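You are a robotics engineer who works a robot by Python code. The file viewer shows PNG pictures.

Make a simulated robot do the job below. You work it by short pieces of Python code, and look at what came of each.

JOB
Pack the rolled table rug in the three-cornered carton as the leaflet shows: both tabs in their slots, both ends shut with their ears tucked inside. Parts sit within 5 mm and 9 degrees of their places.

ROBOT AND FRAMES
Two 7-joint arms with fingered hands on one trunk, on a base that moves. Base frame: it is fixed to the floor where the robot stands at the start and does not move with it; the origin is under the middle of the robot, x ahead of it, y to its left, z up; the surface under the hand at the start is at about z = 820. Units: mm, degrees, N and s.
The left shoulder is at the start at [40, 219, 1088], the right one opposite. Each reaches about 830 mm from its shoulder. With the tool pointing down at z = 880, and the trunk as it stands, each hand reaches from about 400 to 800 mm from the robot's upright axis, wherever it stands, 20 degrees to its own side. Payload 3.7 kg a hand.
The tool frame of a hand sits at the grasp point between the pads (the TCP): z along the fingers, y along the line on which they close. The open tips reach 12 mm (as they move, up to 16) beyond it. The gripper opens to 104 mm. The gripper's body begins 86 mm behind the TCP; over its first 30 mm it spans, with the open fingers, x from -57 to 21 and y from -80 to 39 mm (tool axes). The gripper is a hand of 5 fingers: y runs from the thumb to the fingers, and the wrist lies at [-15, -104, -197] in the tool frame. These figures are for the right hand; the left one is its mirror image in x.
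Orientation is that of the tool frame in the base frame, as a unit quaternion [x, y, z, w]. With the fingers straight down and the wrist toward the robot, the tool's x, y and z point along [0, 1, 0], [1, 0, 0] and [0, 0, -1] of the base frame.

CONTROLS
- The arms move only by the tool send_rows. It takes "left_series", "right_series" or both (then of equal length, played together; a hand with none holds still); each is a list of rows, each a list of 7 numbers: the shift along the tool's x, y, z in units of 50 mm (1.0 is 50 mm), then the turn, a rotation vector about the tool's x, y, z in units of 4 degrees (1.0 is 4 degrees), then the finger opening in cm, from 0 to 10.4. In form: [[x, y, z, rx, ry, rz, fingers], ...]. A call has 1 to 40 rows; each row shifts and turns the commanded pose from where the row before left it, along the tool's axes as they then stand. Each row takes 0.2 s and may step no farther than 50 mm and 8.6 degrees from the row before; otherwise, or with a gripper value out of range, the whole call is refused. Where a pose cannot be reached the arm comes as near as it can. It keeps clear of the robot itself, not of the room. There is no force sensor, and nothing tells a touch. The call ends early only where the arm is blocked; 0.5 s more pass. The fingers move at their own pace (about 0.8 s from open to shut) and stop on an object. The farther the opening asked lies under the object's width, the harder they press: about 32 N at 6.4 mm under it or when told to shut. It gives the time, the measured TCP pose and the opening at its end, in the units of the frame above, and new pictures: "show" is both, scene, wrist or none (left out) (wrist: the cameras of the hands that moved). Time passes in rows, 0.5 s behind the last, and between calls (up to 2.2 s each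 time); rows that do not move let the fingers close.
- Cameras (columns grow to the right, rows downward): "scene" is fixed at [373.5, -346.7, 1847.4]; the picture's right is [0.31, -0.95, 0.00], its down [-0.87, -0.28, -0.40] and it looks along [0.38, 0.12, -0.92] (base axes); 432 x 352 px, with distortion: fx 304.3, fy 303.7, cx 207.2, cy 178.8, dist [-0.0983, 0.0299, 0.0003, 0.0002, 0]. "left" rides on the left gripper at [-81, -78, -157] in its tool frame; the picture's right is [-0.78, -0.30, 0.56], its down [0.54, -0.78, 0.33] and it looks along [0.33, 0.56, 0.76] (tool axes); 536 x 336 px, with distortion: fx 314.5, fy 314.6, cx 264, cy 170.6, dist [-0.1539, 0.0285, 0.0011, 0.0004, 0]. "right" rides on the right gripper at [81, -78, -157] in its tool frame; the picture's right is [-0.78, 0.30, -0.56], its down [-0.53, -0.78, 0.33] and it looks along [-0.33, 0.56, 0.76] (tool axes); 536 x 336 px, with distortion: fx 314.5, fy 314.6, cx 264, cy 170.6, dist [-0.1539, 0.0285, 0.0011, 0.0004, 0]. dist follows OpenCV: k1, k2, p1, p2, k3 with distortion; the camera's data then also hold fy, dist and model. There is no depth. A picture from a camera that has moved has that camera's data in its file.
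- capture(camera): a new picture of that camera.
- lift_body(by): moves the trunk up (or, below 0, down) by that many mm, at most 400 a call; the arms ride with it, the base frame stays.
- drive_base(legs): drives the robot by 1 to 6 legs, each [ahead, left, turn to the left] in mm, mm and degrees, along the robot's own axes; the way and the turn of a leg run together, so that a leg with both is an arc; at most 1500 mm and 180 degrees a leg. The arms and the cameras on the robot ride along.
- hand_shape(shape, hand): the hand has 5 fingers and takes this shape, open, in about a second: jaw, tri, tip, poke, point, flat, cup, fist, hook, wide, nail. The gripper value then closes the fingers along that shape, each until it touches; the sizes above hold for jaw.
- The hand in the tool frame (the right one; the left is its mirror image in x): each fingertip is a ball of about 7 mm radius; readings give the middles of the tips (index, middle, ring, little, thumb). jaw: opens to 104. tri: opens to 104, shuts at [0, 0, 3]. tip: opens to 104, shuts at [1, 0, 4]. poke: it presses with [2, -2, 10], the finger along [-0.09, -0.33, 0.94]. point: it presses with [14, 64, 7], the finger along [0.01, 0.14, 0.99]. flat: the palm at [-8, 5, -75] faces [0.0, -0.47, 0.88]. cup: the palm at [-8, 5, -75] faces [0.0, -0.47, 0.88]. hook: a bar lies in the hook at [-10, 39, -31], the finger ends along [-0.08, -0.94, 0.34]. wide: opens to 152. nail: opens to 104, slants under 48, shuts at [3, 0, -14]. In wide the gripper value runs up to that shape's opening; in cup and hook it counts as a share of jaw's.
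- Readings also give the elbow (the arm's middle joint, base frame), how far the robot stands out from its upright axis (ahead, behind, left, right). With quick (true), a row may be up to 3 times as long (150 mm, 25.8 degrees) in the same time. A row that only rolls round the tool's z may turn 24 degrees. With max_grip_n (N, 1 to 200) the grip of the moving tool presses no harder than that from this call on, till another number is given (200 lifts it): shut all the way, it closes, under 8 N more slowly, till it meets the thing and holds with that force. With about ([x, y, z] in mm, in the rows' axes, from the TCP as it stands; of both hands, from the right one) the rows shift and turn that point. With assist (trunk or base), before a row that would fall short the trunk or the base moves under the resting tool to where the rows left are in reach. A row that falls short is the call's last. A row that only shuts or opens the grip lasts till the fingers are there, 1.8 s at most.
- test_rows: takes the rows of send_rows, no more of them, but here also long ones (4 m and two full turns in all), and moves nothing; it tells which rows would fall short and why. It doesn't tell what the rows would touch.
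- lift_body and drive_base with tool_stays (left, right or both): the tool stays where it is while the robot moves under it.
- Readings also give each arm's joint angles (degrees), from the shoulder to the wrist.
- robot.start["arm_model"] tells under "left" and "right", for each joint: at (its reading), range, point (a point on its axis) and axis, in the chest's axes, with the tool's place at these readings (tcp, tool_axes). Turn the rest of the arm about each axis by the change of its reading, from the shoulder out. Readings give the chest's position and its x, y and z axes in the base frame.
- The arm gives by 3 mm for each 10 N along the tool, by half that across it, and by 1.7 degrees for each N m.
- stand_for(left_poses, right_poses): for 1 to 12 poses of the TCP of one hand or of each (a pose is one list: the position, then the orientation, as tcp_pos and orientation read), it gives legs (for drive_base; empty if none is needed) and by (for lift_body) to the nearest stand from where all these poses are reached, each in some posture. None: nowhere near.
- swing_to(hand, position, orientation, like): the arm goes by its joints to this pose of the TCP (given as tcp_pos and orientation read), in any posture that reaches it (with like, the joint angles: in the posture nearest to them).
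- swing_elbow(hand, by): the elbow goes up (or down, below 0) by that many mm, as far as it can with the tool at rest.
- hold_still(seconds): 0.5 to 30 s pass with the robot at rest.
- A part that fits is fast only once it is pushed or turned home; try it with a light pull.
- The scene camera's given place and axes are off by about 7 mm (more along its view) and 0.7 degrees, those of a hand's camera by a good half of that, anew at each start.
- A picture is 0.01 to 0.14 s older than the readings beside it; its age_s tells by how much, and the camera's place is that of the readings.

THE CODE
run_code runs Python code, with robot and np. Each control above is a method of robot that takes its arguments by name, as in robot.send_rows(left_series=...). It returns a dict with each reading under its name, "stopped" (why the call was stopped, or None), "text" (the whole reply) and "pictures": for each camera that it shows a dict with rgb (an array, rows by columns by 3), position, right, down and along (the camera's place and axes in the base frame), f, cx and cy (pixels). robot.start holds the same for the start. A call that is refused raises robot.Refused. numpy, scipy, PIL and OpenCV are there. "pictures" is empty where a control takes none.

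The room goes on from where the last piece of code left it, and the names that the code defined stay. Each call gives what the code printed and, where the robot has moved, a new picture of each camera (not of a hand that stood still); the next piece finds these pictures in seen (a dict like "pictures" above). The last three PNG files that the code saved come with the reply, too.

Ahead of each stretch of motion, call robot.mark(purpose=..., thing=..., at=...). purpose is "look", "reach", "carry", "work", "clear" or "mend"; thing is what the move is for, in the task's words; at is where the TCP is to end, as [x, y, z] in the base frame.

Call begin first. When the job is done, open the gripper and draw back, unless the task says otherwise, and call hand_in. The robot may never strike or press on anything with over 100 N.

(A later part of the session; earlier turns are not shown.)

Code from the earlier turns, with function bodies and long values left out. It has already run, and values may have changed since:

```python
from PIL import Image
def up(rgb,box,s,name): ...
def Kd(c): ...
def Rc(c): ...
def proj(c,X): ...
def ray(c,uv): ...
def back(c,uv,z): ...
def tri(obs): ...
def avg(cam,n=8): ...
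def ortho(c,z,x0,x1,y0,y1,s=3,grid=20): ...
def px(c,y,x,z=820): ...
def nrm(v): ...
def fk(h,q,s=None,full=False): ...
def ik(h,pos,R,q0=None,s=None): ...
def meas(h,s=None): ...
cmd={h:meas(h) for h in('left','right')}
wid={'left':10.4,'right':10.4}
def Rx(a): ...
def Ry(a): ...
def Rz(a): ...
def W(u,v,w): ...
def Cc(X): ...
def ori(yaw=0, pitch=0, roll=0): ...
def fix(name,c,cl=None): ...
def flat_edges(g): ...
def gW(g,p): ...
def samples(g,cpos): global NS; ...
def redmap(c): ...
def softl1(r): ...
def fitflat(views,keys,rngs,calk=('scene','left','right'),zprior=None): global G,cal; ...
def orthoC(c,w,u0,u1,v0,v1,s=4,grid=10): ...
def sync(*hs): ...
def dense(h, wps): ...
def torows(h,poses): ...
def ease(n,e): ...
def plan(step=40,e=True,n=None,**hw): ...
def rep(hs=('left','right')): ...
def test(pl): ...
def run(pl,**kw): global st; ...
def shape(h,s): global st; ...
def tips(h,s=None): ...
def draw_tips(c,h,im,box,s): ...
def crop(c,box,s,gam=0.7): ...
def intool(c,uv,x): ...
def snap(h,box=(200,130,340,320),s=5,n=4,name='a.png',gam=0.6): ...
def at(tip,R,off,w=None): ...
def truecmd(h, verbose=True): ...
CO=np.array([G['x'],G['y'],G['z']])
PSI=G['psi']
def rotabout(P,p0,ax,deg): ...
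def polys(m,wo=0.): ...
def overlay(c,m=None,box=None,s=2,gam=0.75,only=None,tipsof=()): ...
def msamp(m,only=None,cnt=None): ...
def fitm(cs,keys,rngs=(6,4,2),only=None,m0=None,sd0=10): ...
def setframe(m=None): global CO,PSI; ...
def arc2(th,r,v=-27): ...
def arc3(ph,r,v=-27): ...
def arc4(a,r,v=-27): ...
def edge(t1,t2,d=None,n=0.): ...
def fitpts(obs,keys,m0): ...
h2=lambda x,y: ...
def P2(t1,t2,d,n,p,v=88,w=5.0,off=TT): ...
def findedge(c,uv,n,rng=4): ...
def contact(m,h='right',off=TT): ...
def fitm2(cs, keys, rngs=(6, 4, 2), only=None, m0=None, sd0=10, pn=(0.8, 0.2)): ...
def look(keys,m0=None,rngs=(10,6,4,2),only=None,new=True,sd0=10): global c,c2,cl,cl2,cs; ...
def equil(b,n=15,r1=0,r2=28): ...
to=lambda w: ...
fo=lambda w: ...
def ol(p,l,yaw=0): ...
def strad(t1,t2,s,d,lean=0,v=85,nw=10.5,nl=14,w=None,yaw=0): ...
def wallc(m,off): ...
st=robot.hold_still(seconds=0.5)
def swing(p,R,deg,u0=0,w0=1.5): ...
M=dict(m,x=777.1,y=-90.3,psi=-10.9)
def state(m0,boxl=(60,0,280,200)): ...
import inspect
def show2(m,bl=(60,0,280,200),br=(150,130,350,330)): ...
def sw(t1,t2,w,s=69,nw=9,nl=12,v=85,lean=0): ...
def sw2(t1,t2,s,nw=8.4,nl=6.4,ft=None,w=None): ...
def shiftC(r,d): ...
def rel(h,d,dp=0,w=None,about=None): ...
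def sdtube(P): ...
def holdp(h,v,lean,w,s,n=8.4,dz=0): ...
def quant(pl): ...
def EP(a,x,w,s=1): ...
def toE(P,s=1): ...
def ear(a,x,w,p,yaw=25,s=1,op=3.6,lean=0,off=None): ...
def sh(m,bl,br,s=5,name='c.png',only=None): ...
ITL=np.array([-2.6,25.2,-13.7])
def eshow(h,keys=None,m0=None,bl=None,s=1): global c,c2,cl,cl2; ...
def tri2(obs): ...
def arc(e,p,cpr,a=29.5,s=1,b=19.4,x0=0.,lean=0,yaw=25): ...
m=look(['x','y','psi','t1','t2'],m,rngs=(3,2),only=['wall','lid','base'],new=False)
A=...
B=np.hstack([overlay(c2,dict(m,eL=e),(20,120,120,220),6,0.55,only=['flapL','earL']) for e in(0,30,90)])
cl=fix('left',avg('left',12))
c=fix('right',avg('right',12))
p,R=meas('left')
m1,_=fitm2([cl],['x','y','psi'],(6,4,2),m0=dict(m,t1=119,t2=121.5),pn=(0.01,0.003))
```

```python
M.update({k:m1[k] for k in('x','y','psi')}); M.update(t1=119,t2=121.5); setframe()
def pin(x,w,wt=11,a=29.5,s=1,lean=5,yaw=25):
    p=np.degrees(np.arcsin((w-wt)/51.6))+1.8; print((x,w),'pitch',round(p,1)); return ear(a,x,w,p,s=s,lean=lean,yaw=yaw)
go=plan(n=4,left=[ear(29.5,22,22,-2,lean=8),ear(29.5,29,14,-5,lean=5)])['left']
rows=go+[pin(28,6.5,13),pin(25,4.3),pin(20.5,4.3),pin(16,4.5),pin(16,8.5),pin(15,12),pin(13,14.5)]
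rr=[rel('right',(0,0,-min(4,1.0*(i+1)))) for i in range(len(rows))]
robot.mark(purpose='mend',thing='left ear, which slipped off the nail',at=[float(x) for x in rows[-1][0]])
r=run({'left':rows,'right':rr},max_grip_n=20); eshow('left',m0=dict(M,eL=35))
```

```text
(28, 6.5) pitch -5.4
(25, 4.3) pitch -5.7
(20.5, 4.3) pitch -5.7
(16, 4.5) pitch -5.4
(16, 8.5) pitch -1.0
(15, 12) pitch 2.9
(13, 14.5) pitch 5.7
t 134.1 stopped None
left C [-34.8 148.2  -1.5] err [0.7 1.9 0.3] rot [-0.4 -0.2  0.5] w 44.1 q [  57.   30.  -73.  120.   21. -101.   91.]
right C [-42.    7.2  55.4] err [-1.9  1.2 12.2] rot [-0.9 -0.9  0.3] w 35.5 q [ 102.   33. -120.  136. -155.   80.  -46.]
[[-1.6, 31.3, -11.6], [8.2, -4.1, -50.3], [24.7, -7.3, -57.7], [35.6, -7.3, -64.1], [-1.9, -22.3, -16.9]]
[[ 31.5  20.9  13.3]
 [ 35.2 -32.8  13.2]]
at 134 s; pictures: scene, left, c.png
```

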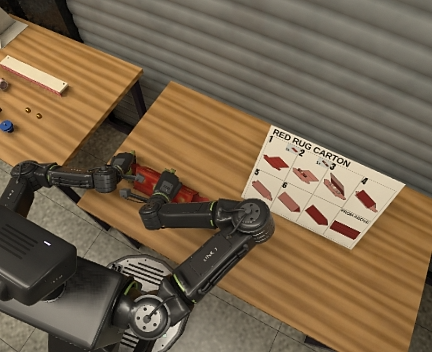

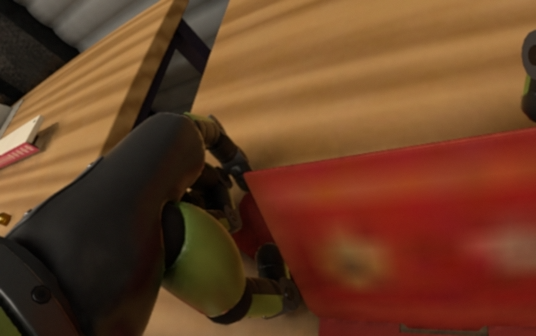

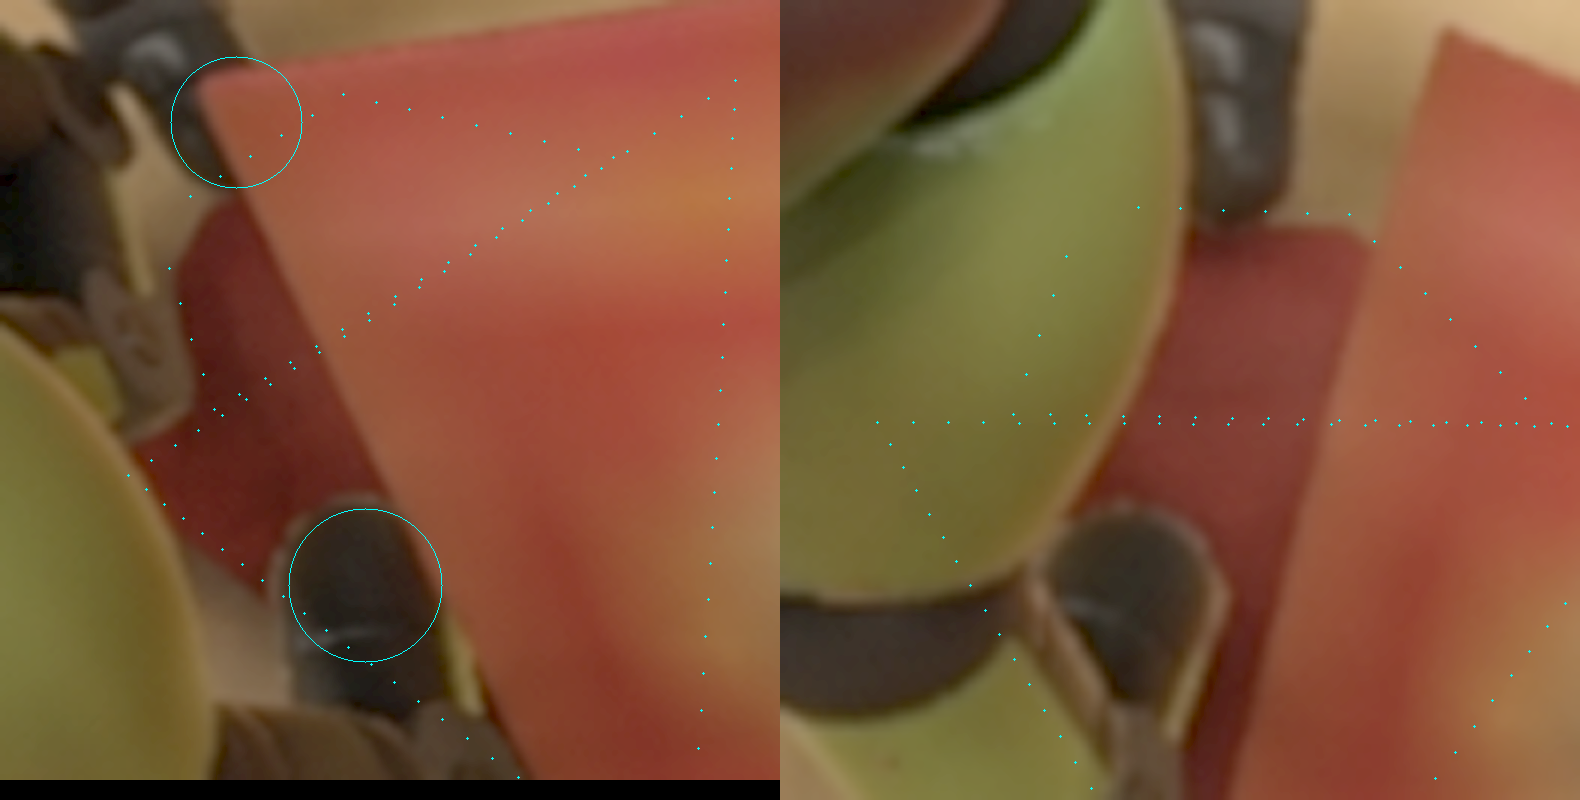

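```python
rows=[pin(12,18,lean=6),pin(9.5,21,lean=8),pin(5.5,23,wt=11.5,lean=10),pin(1,24,wt=12.5,lean=12)]
for r_ in rows: print(Cc(r_[0]+r_[1]@[-81,-78,-157]).round(0), Cc(r_[0]+r_[1]@[-1.7,-26.4,-15.3]).round(0),sdtube(Cc(r_[0]+np.array([[-1.7,-26.4,-15.3],[-3,-40,-25],[-5,-53,-35]])@r_[1].T)).round(1))
print(Cc(c['position']))
robot.mark(purpose='work',thing='left ear',at=[float(x) for x in rows[-1][0]])
r=run({'left':rows}); eshow('left',m0=dict(M,eL=70))
```

```text
(12, 18) pitch 9.6
(9.5, 21) pitch 13.0
(5.5, 23) pitch 14.7
(1, 24) pitch 14.7
[-103.   44.  149.] [-61. 134.  11.] [26.3 13.9 15.4]
[-114.   44.  147.] [-63. 133.  11.] [24.7 13.  16.5]
[-124.   45.  147.] [-66. 131.  11.] [21.5 12.  19.1]
[-131.   48.  149.] [-70. 129.  12.] [17.6 12.1 22.8]
[-162.41864691   33.01201653  204.2817379 ]
t 135.4 stopped None
left C [-41.6 141.5   4.7] err [1.1 1.4 0.6] rot [ 0.3 -0.2  0.4] w 36.6 q [ 54.  33. -78. 126.   7. -98.  98.]
[[-2.4, 25.1, -13.2], [9.2, -3.7, -48.0], [24.9, -7.4, -57.1], [35.6, -7.3, -64.1], [-0.7, -24.2, -14.4]]
[[ 30.3   2.6  24.2]
 [ 35.4 -45.   12.2]]
at 135 s; pictures: scene, left, c.png
```

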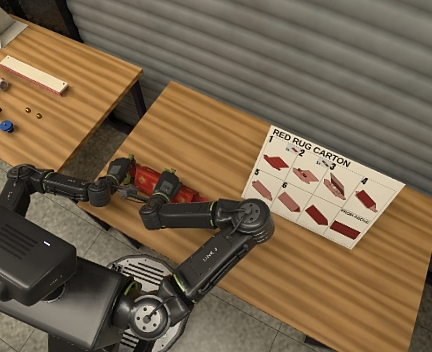

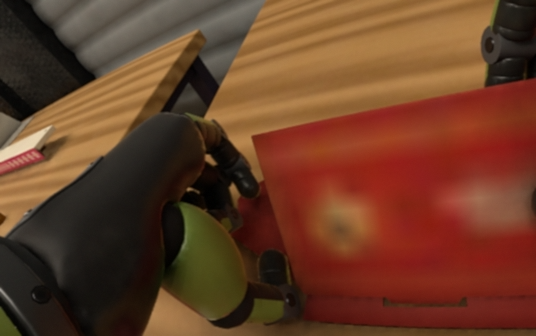

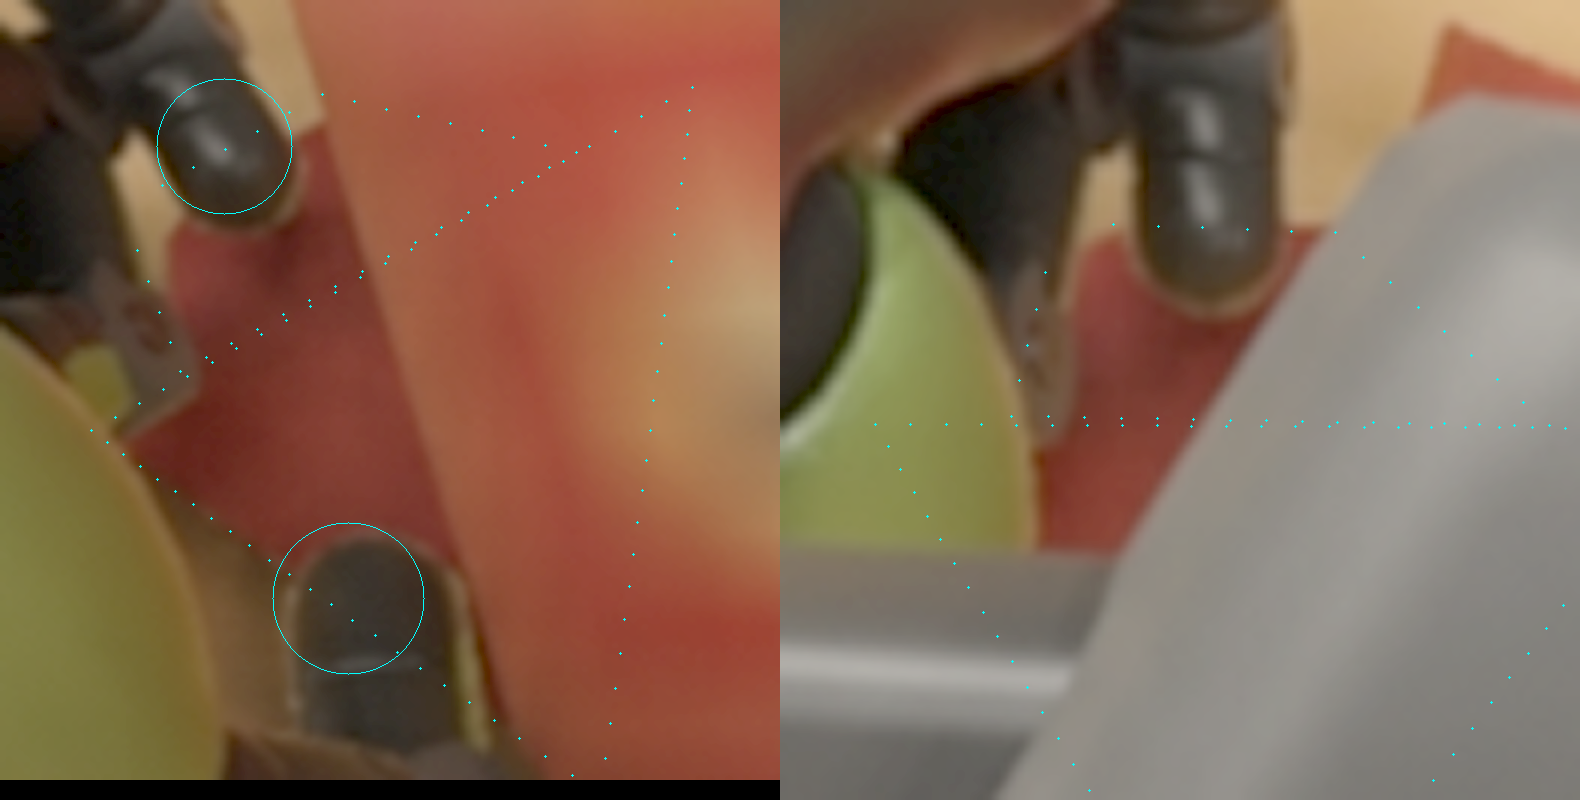

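```python
wr=[rel('right',(0,0,14),w=3.9),holdp('right',-6,16,5.3,60,dz=13),holdp('right',-20,12,5.3,65,dz=7)]
wl=[rel('left',(0,0,6)),ear(31,20,26,0,yaw=12,lean=6),ear(31,29,15,-13,yaw=-3,lean=3),ear(31,29.5,10,-15,yaw=-5,lean=3)]
pr=quant(plan(n=7,right=wr))['right']+[holdp('right',-20,12,5.3,65,dz=0),holdp('right',-20,12,5.3,65,dz=-7)]
pl={'right':pr,'left':plan(n=9,left=wl)['left']}
print([(Cc(p[0]).round(0).tolist(),round(p[2],2)) for p in pl['right']]); test(pl)
def rollabout(pose,deg):
    Rr=Rz(PSI)@Ry(-deg)@Rz(PSI).T; o=W(-95.3,0,0); return (o+Rr@(pose[0]-o),Rr@pose[1],pose[2])
test({'right':pr+[rollabout(pr[-1],d) for d in(4,8,12)]})
```

```text
d 64.4 [-52.9  -7.3  57.2] pitch 29.2
d 64.1 [-54.3 -21.   53.5] pitch 33.3
d 64.1 [-54.3 -21.   46.5] pitch 33.3
d 64.1 [-54.3 -21.   39.5] pitch 33.3
[([-40.0, 6.0, 56.0], 3.7), ([-41.0, 5.0, 57.0], 4.16), ([-45.0, 3.0, 57.0], 4.55), ([-50.0, -2.0, 57.0], 4.93), ([-53.0, -8.0, 57.0], 5.3), ([-54.0, -15.0, 55.0], 5.3), ([-54.0, -21.0, 54.0], 5.3), ([-54.0, -21.0, 47.0], 5.3), ([-54.0, -21.0, 40.0], 5.3)]
every row is in reach
left fingertips at the last pose, as now bent (base frame): [[802.0, 71.0, 828.0], [786.0, 89.0, 868.0], [789.0, 105.0, 877.0], [793.0, 116.0, 883.0], [756.0, 84.0, 842.0]]
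right fingertips at the last pose, as now bent (base frame): [[737.0, -97.0, 870.0], [736.0, -113.0, 867.0], [676.0, -132.0, 901.0], [671.0, -143.0, 901.0], [697.0, -97.0, 843.0]]
right hand would fall short: row 11 (row 11: joint 3, 5 at its end (1 is at the shoulder); short by 3.0 mm and 4.0 degrees; another posture of the arm reaches the last pose; with assist the robot looks for a place from which the rows are in reach)
right fingertips at the last pose, as now bent (base frame): [[725.0, -95.0, 881.0], [725.0, -112.0, 878.0], [659.0, -129.0, 900.0], [654.0, -140.0, 900.0], [692.0, -96.0, 847.0]]
at 135 s; pictures: scene
```

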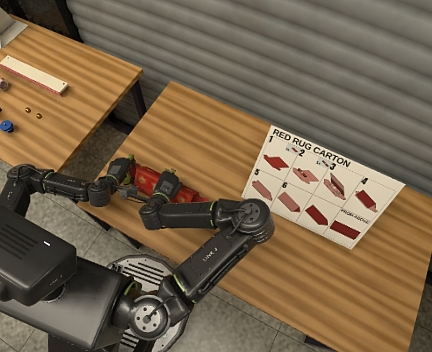

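```python
for w_,s_,ln,v in[(4.4,60,10,-20),(4.4,63,8,-20),(4.7,61,8,-20),(4.7,61,8,-10)]:
    h0=holdp('right',v,ln,w_,s_,dz=-6); 
    pp=plan(n=4,right=[h0])['right']; t=robot.test_rows(right_series=torows('right',pp+[rollabout(h0,d) for d in(4,8,10,12)]))['text']; print(t.split('\n')[0][:170])
    b=Cc(holdp('right',v,ln,w_,s_)[0]); R_=Rz(PSI).T@h0[1]; ridge=np.array([[-41.6,vv,78] for vv in(b[1]-30,b[1]-45)]); print('   ridge in tool',((ridge-b)@R_).round(0).tolist())
p,R=meas('right'); b=Cc(p); R_=Rz(PSI).T@R; print('now',((np.array([[-41.6,vv,78] for vv in(b[1]-30,b[1]-45)])-b)@R_).round(0).tolist())
```

```text
d 51.2 [-49.7 -20.9  43.8] pitch 22.8
every row is in reach
d 51.2 [-49.7 -20.9  49.8] pitch 22.8
   ridge in tool [[-26.0, 18.0, -28.0], [-40.0, 18.0, -30.0]]
d 51.6 [-50.7 -20.8  44.9] pitch 26.0
every row is in reach
d 51.6 [-50.7 -20.8  50.9] pitch 26.0
   ridge in tool [[-27.0, 20.0, -24.0], [-42.0, 20.0, -26.0]]
d 56.2 [-51.2 -20.8  42.2] pitch 26.4
every row is in reach
d 56.2 [-51.2 -20.8  48.2] pitch 26.4
   ridge in tool [[-27.0, 22.0, -26.0], [-41.0, 22.0, -28.0]]
d 56.2 [-51.2 -10.8  42.2] pitch 26.4
every row is in reach
d 56.2 [-51.2 -10.8  48.2] pitch 26.4
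   ridge in tool [[-27.0, 22.0, -26.0], [-41.0, 22.0, -28.0]]
now [[-21.0, 6.0, -30.0], [-35.0, 7.0, -35.0]]
at 135 s; pictures: scene
```

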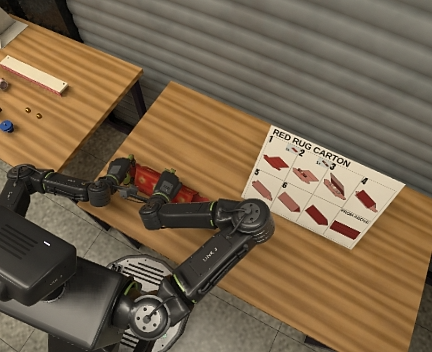

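```python
H=lambda dz,v=-20,ln=8:holdp('right',v,ln,4.6,62,dz=dz)
wr=[rel('right',(0,0,14),w=3.9),H(10,-6,14),H(7)]
pr=quant(plan(n=7,right=wr))['right']+[H(0),H(-7)]
pl={'right':pr,'left':plan(n=9,left=wl)['left']}
print([(Cc(p[0]).round(0).tolist(),round(p[2],2)) for p in pl['right']])
robot.mark(purpose='mend',thing='carton, to rock it so that the left ear comes off the table',at=[float(x) for x in pr[-1][0]])
r=run(pl,max_grip_n=30)
m=look(['x','y','psi'],M,rngs=(6,4,2))
ft=np.array(st['right_fingertips']); print(ft); wallc(m,ft[0]);wallc(m,ft[1]);contact(m,off=ft[4]); print(toE(Cc(tips('left'))[[0,4]]))
```

```text
d 54.7 [-51.1  -7.1  59.2] pitch 26.6
d 54.7 [-51.1 -20.8  56.2] pitch 26.6
d 54.7 [-51.1 -20.8  49.2] pitch 26.6
d 54.7 [-51.1 -20.8  42.2] pitch 26.6
[([-40.0, 6.0, 55.0], 3.66), ([-41.0, 5.0, 58.0], 4.03), ([-45.0, 2.0, 59.0], 4.03), ([-50.0, -3.0, 59.0], 4.6), ([-51.0, -8.0, 59.0], 4.6), ([-51.0, -16.0, 58.0], 4.6), ([-51.0, -21.0, 56.0], 4.6), ([-51.0, -21.0, 49.0], 4.6), ([-51.0, -21.0, 42.0], 4.6)]
t 138.3 stopped None
right C [-50.  -18.4  47.4] err [1.1 2.4 5.2] rot [-0.4 -0.1 -0.6] w 46.9 q [ 102.   22. -128.  139. -161.  101.  -41.]
left C [-25.7 168.6   2. ] err [ 1.8 -0.2 -1.2] rot [-0.2 -0.3  0.5] w 36.3 q [ 67.  36. -70. 105.  57. -84.  52.]
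[98, 95] med px 0.43 {'x': (773.7, 0.7), 'y': (-89.8, 0.7), 'psi': (-10.2, 0.2)}
[[  8.7  31.4   3.5]
 [ -9.   30.9   4. ]
 [-23.6  -7.2 -55.4]
 [-35.6  -7.2 -62.3]
 [ -0.4 -30.9   3.2]]
s,nw 61.2 10.1
s,nw 58.3 9.6
d,n,v 56.3 7.9 -20.5
[[30.5 31.   8.5]
 [58.  -9.8 23.7]]
at 138 s; pictures: scene, right, left, a.png, b.png
```

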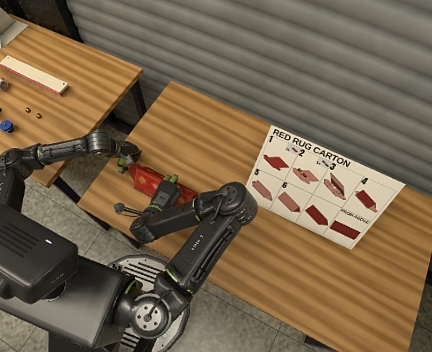

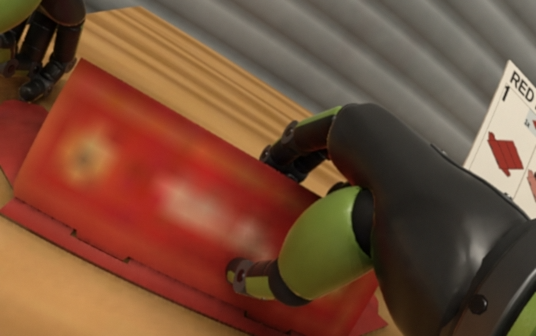

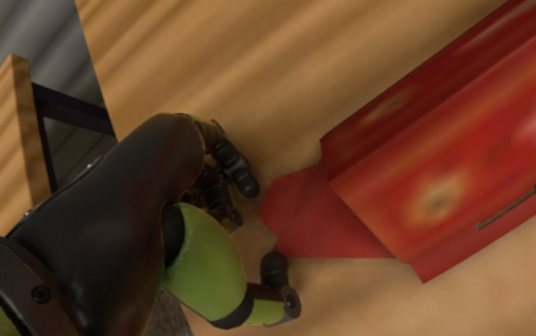

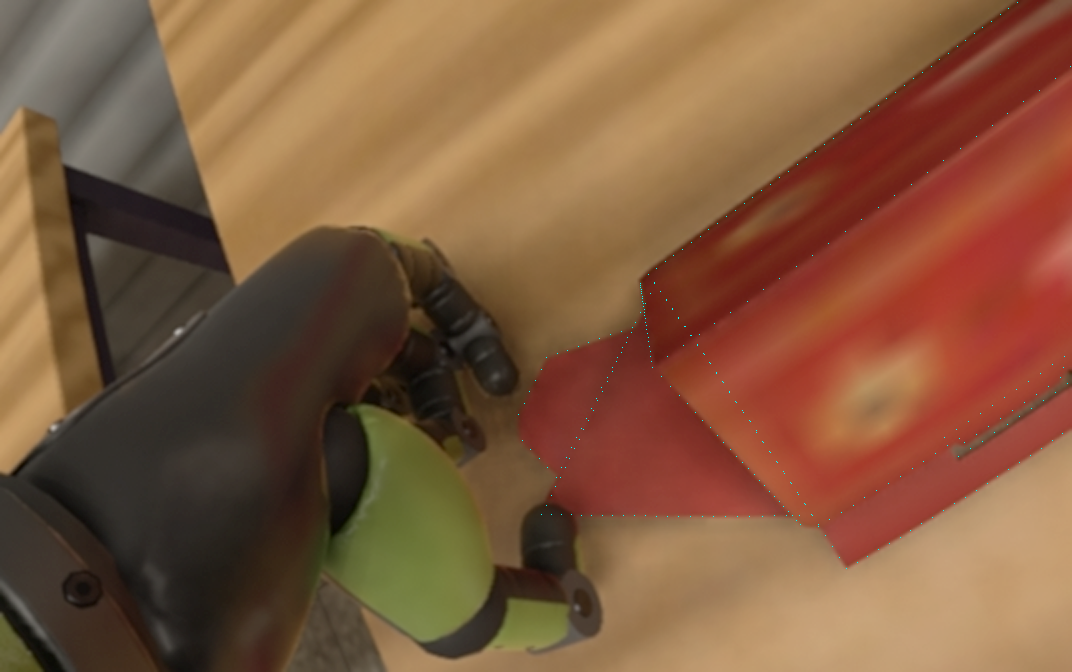

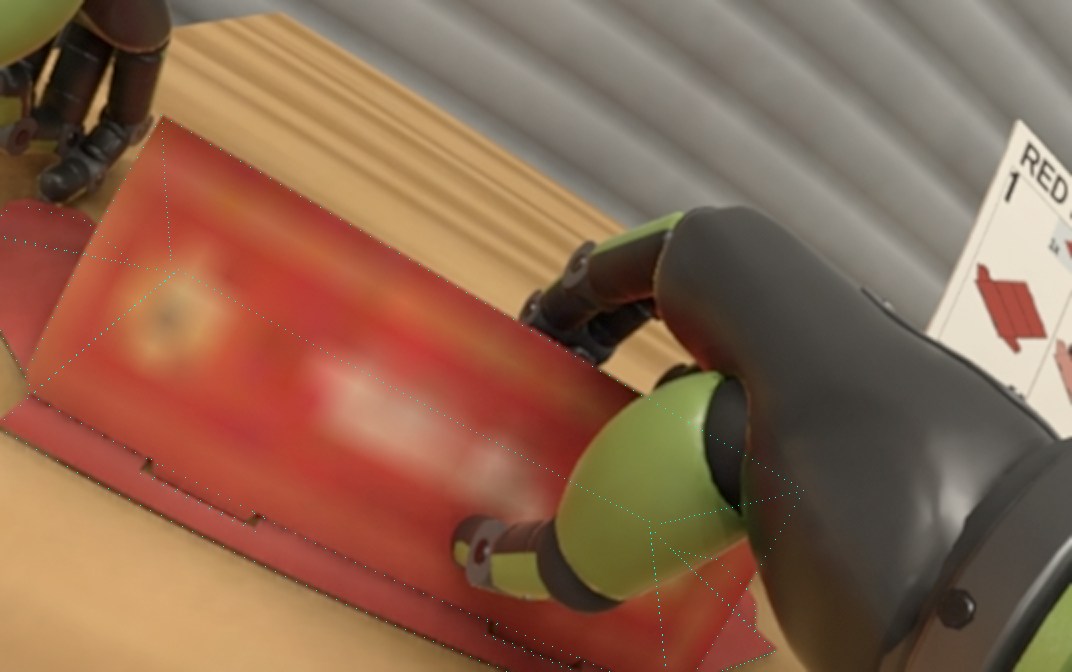

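```python
M.update({k:m[k] for k in('x','y','psi')}); setframe()
h0=(cmd['right'][0],cmd['right'][1],wid['right'])
rr=[rollabout(h0,d) for d in(2,5,8,10)]
ll=plan(n=4,left=[ear(30,29,9.5,-19,yaw=-5,lean=3)])['left']
pl={'right':rr,'left':ll}; test(pl)
robot.mark(purpose='work',thing='carton, rocked so that the index gets under the left ear',at=[float(x) for x in rr[-1][0]])
r=run(pl)
def rolled(m,deg):
    R0=Rz(m['psi']); o=np.array([m['x'],m['y'],m['z']])+R0@[-95.3,0,0]; q=o+R0@Ry(-deg)@[95.3,0,0]
    return dict(m,x=q[0],y=q[1],z=q[2],pitch=-deg)
m=look(['x','y','z','psi','pitch'],rolled(M,8),rngs=(8,6,4,2),sd0=3); print(toE(Cc(polys(m)['earL'])))
print(toE(Cc(tips('left'))[[0,4]]))
```

```text
every row is in reach
left fingertips at the last pose, as now bent (base frame): [[804.0, 72.0, 828.0], [791.0, 88.0, 869.0], [795.0, 104.0, 877.0], [798.0, 115.0, 882.0], [757.0, 84.0, 845.0]]
right fingertips at the last pose, as now bent (base frame): [[740.0, -96.0, 885.0], [738.0, -114.0, 883.0], [671.0, -125.0, 905.0], [665.0, -137.0, 909.0], [689.0, -96.0, 847.0]]
t 139.6 stopped None
right C [-57.1 -22.4  50.5] err [1.8 0.4 1.2] rot [ 0.2  0.4 -0.2] w 47.1 q [ 105.   10. -139.  140. -163.  111.  -27.]
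left C [-26.8 167.9   3.7] err [ 0.9  0.2 -0.9] rot [ 0.1 -0.4  0.4] w 36.4 q [ 68.  34. -70. 102.  61. -86.  49.]
[84, 95] med px 0.43 {'x': (772.0, 0.7), 'y': (-90.1, 0.7), 'z': (830.8, 0.8), 'psi': (-10.3, 0.2), 'pitch': (-6.1, 0.4)}
[[ 0.2 -1.7 12.2]
 [20.  18.6 13.1]
 [39.7 18.6 12.1]
 [46.  13.6 11.3]
 [50.  -1.5  9.7]]
[[30.2 29.9  8.3]
 [57.  -9.9 26.8]]
at 140 s; pictures: scene, right, left, a.png, b.png
```

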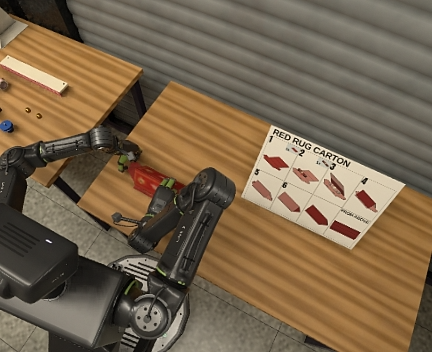

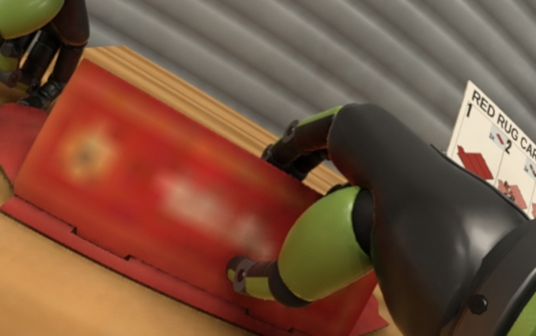

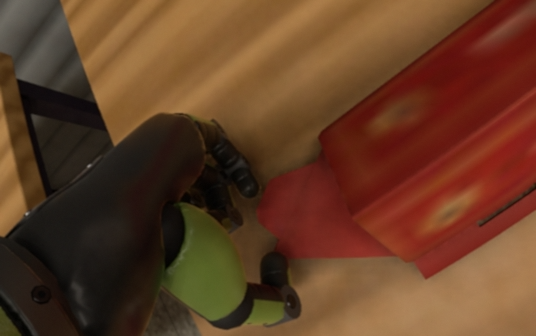

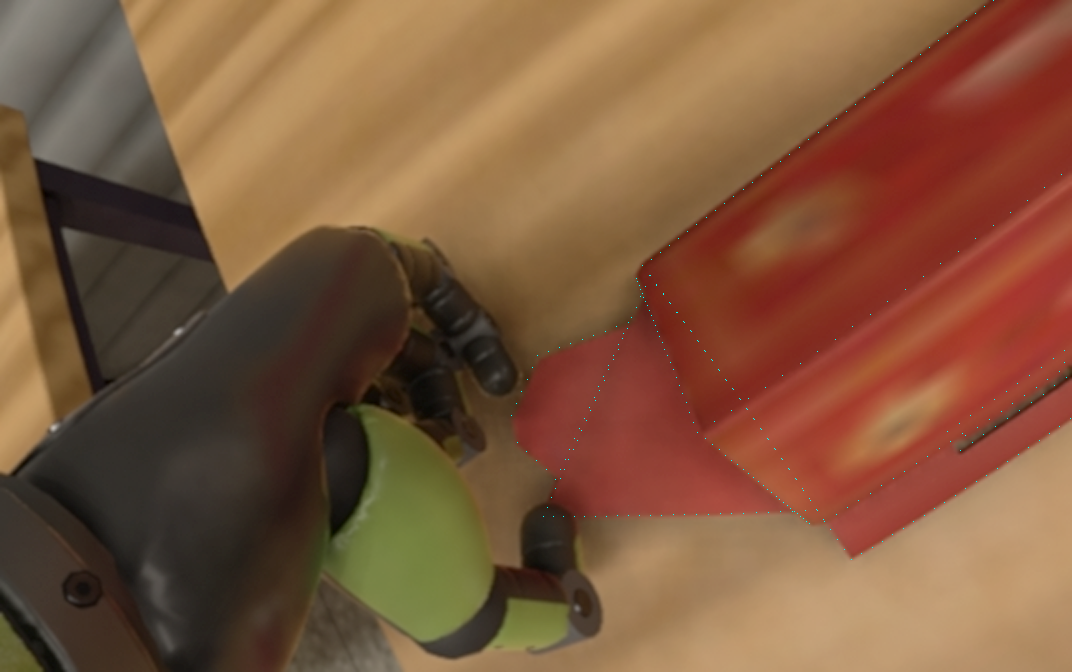

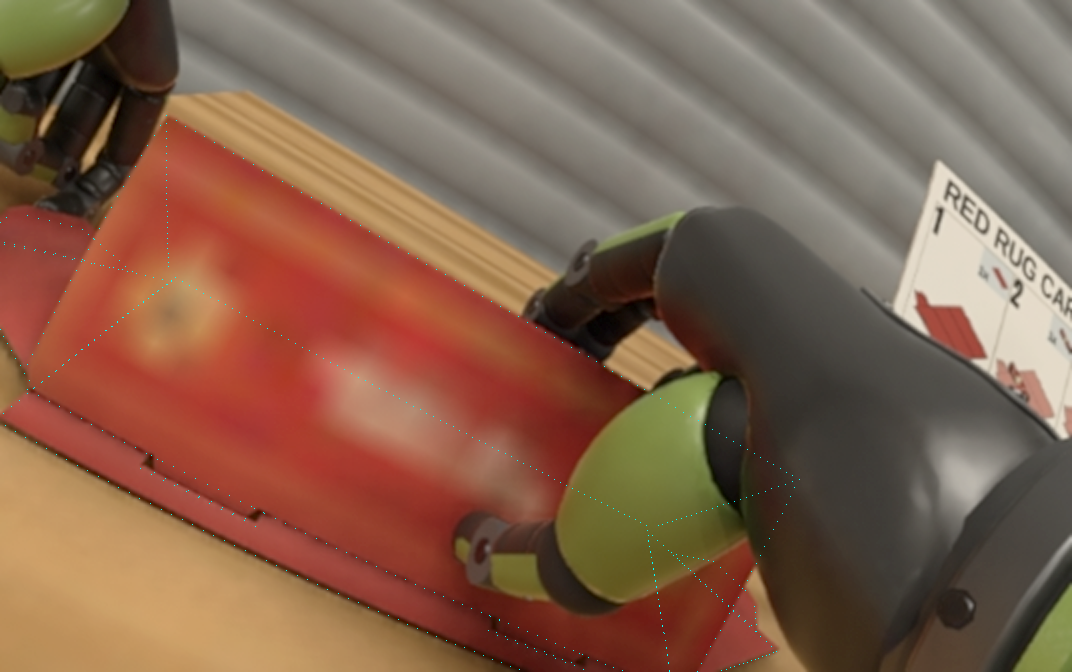

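```python
E1=lambda x,w,p=-19,yaw=-5,lean=3,a=30:ear(a,x,w,p,yaw=yaw,lean=lean)
ll=[E1(25,8.8),E1(21,8.8),E1(17,9.3),E1(13.5,10.5)]
robot.mark(purpose='reach',thing='underside of the left ear',at=[float(x) for x in ll[-1][0]])
r=run({'left':ll})
m=look(['x','y','z','psi','pitch'],m,rngs=(6,4,2),sd0=3,only=['wall','lid','base']); 
print(st['left_fingertips'],toE(Cc(tips('left'))[[0,4]]))
Image.fromarray(np.hstack([overlay(cl2,m,(210,150,340,280),6,0.6,only=['flapL','earL'],tipsof=['left']),np.pad(overlay(c2,m,(0,50,100,145),8,0.6,only=['flapL','earL']),((0,20),(0,0),(0,0)))])).save('c.png')
```

```text
t 140.9 stopped None
left C [-40.4 160.7   5.3] err [ 0.9  0.5 -0.3] rot [-0.1 -0.1  0.3] w 35.5 q [ 67.  35. -70. 105.  61. -87.  52.]
[63, 74] med px 0.37 {'x': (773.0, 0.7), 'y': (-90.7, 0.7), 'z': (830.3, 1.0), 'psi': (-10.4, 0.2), 'pitch': (-4.7, 1.0)}
[[-1.9, 24.5, -12.7], [9.2, -3.7, -48.0], [24.8, -6.6, -55.9], [36.2, -8.0, -61.9], [-2.3, -26.3, -15.4]] [[ 31.3  14.2   9.5]
 [ 57.4 -25.1  28.5]]
at 141 s; pictures: scene, left, a.png, b.png, c.png
```

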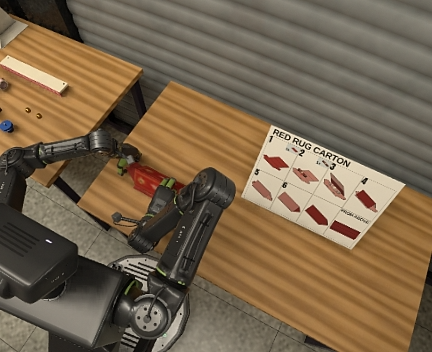

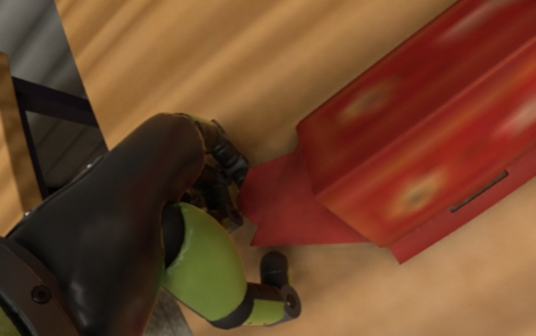

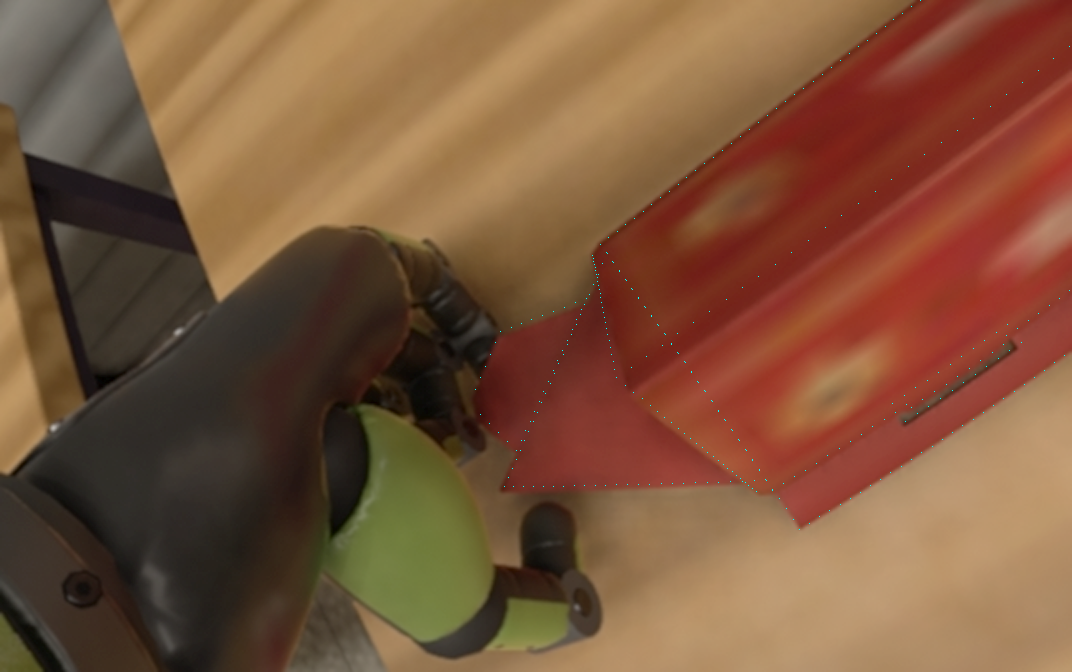

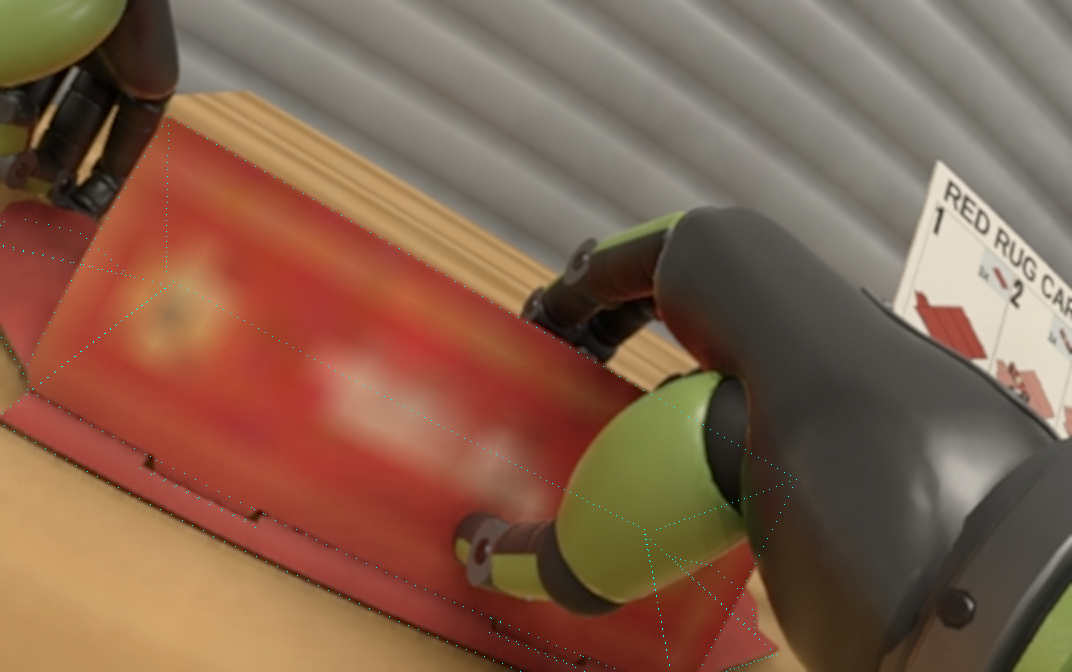

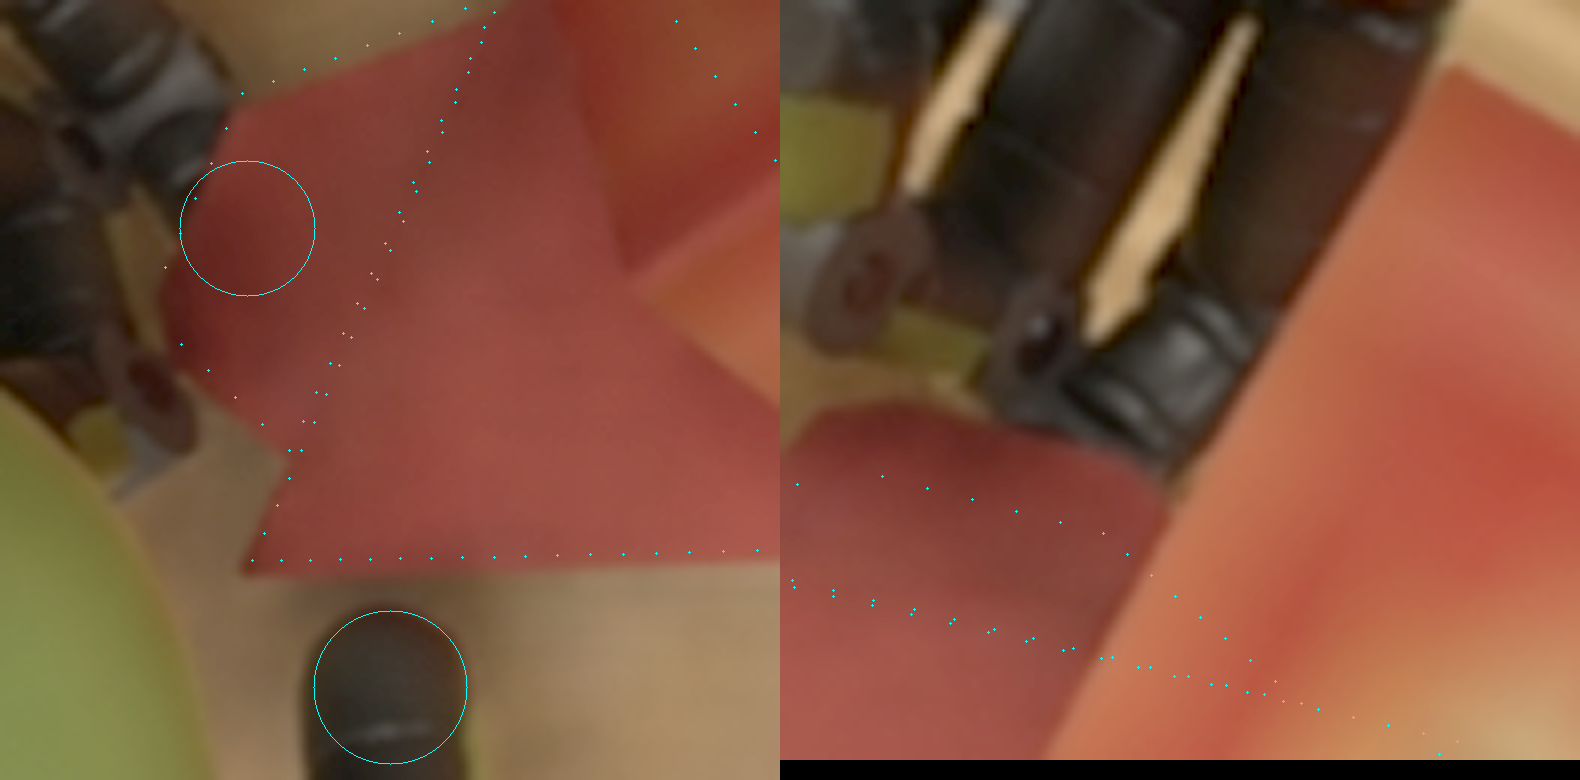

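```python
def FW(u,h,n,f,s=1):
    f=np.radians(f); return np.array([u,s*(110.4+h*np.cos(f)-n*np.sin(f)),1.2+h*np.sin(f)+n*np.cos(f)])
def toF(P,f,s=1):
    P=np.atleast_2d(P); f=np.radians(f); y=s*P[:,1]-110.4; z=P[:,2]-1.2; return np.c_[P[:,0],y*np.cos(f)+z*np.sin(f),-y*np.sin(f)+z*np.cos(f)]
def earpt(a,b,off,e,f,s=1):
    e=np.radians(e); x=b*np.cos(e)+off*np.sin(e); n=b*np.sin(e)-off*np.cos(e)
    return FW(-10.4-0.488*a+0.873*x,12.6+0.873*a+0.488*x,n,f,s)
def dpoly(P,poly):
    P=np.atleast_2d(P); out=[]; nrm=np.cross(poly[1]-poly[0],poly[2]-poly[1]); nrm/=np.linalg.norm(nrm)
    for p in P:
        ds=[]; ins=True
        for a,b in zip(poly,np.roll(poly,-1,0)):
            t=np.clip((p-a)@(b-a)/((b-a)@(b-a)),0,1); ds.append(np.linalg.norm(p-a-t*(b-a))); ins&=np.cross(b-a,p-a)@nrm>=0
        out.append(abs((p-poly[0])@nrm) if ins else min(ds))
    return np.array(out)
NP={'idx':[-2.6,25.2,-13.7],'dip':[-2.6,43,-26],'th':[-1.7,-26.4,-15.3],'thm':[-2.5,-40,-25],'ip':[-3,-53,-35],'mid':[9,-3.7,-47],'mdip':[9,12,-40]}
def clr(pose,f,e,s=1,pts=None):
    pts=pts or NP; X=pose[0]+(np.array(list(pts.values()))*[s,1,1])@pose[1].T; n='L' if s>0 else 'R'; P=polys(dict(M,**{'f'+n:f,'e'+n:e}))
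    print('f,e',f,e,' '.join(f"{k}:{a:.0f}/{b:.0f}/{t:.0f}/{w:.0f}" for k,a,b,t,w in zip(pts,dpoly(X,P['flap'+n]),dpoly(X,P['ear'+n]),sdtube(Cc(X)),Cc(X)[:,2])),'cam',Cc(pose[0]+pose[1]@[-81*s,-78,-157]).round(0))
def onear(f,e,b=12,p=-19,yaw=-5,lean=3,a=30,off=8.4,s=1,op=3.6,tip=None):
    return at(earpt(a,b,off,e,f,s),ol(p,-s*lean,s*yaw),ITL*[s,1,1] if tip is None else tip,op)
seq=[(20,10),(30,13),(42,15),(55,15),(68,15)]
up_=[onear(f,e) for f,e in seq]
for (f,e),q in zip(seq,up_): clr(q,f,e)
print(Cc(tips('left'))[0], [earpt(30,12,8.4,e,f).round(1) for f,e in seq])
hp=shiftC(h0,(0,0,-3))
rr=[rollabout(h0,d) for d in(7,3.5)]+[h0,hp]
ll=[E1(13,10.5),E1(12.5,10.5),E1(12,10.5),E1(12,11)]
pl={'right':rr,'left':ll}; test({'left':ll+up_})
```

```text
f,e 20 10 idx:15/8/42/11 dip:33/13/42/17 th:16/28/47/29 thm:32/43/48/43 ip:48/58/53/56 mid:31/29/56/51 mdip:28/16/55/39 cam [-69.  89. 184.]
f,e 30 13 idx:15/8/39/19 dip:33/14/42/25 th:16/28/44/37 thm:32/42/46/51 ip:48/58/53/65 mid:29/28/54/59 mdip:28/15/53/48 cam [-69.  86. 192.]
f,e 42 15 idx:15/8/34/28 dip:34/15/39/34 th:16/27/39/46 thm:32/42/43/60 ip:47/57/51/74 mid:27/28/49/68 mdip:28/16/49/56 cam [-69.  81. 201.]
f,e 55 15 idx:15/8/27/36 dip:35/16/36/41 th:16/27/33/54 thm:31/42/38/67 ip:46/57/48/81 mid:26/29/43/76 mdip:28/18/43/64 cam [-69.  74. 208.]
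f,e 68 15 idx:15/8/20/42 dip:35/16/33/47 th:16/28/25/60 thm:31/42/33/73 ip:46/57/45/87 mid:27/31/36/82 mdip:29/21/37/70 cam [-69.  66. 214.]
[-13.23733392 157.21188036   9.45590947] [array([-13.4, 155.1,  10.9]), array([-13.2, 152.5,  19.2]), array([-13. , 147.6,  27.9]), array([-13. , 140.6,  35.6]), array([-13. , 132.1,  41.5])]
every row is in reach
left fingertips at the last pose, as now bent (base frame): [[785.0, 43.0, 859.0], [772.0, 60.0, 901.0], [776.0, 76.0, 909.0], [780.0, 86.0, 914.0], [739.0, 55.0, 878.0]]
at 141 s; pictures: scene
```

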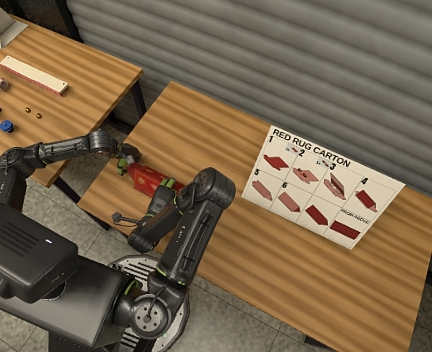

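```python
def onfl(u,h,n,f,p=-19,yaw=-5,lean=3,s=1,op=3.6,tip=None):
    return at(FW(u,h,n,f,s),ol(p,-s*lean,s*yaw),ITL*[s,1,1] if tip is None else tip,op)
seq=[(-14,45,-5.5,26),(-14,43.5,-5.5,36),(-14,42,-5.5,47),(-14,40.5,-5.5,58),(-14,39,-5.5,66)]
up_=[onfl(*q) for q in seq]
pl={'right':rr+[hp]*len(up_),'left':ll+up_}
robot.mark(purpose='work',thing='left end flap with its ear',at=[float(x) for x in up_[-1][0]])
r=run(pl)
m=look(['x','y','psi'],M,rngs=(6,4,2),sd0=3,only=['wall','lid','base']); 
print(st['left_fingertips'],toF(Cc(tips('left'))[[0,4]],66).round(1))
m=dict(m,fL=66,eL=15)
Image.fromarray(np.hstack([overlay(cl2,m,(210,150,340,280),6,0.6,only=['flapL','earL'],tipsof=['left']),np.pad(overlay(c2,m,(0,30,100,125),8,0.6,only=['flapL','earL']),((0,20),(0,0),(0,0)))])).save('c.png')
```

```text
t 143.2 stopped None
right C [-51.2 -21.   45.5] err [-0.3  1.8  6.3] rot [-0.1 -0.5 -0.4] w 47.3 q [ 109.   15. -136.  139. -157.   98.  -31.]
left C [-40.7 137.2  30.2] err [1.3 1.6 0.5] rot [-0.1 -0.1  0.3] w 35.6 q [ 70.  31. -69. 104.  62. -91.  54.]
[83, 74] med px 0.33 {'x': (773.7, 0.7), 'y': (-90.2, 0.7), 'psi': (-10.1, 0.2)}
[[-2.1, 24.5, -13.9], [8.7, -3.3, -46.8], [24.8, -6.6, -55.9], [36.2, -8.0, -61.9], [-2.3, -26.3, -15.4]] [[-13.2  40.8  -7.3]
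 [-60.6  58.7  -3.4]]
at 143 s; pictures: scene, right, left, a.png, b.png, c.png
```

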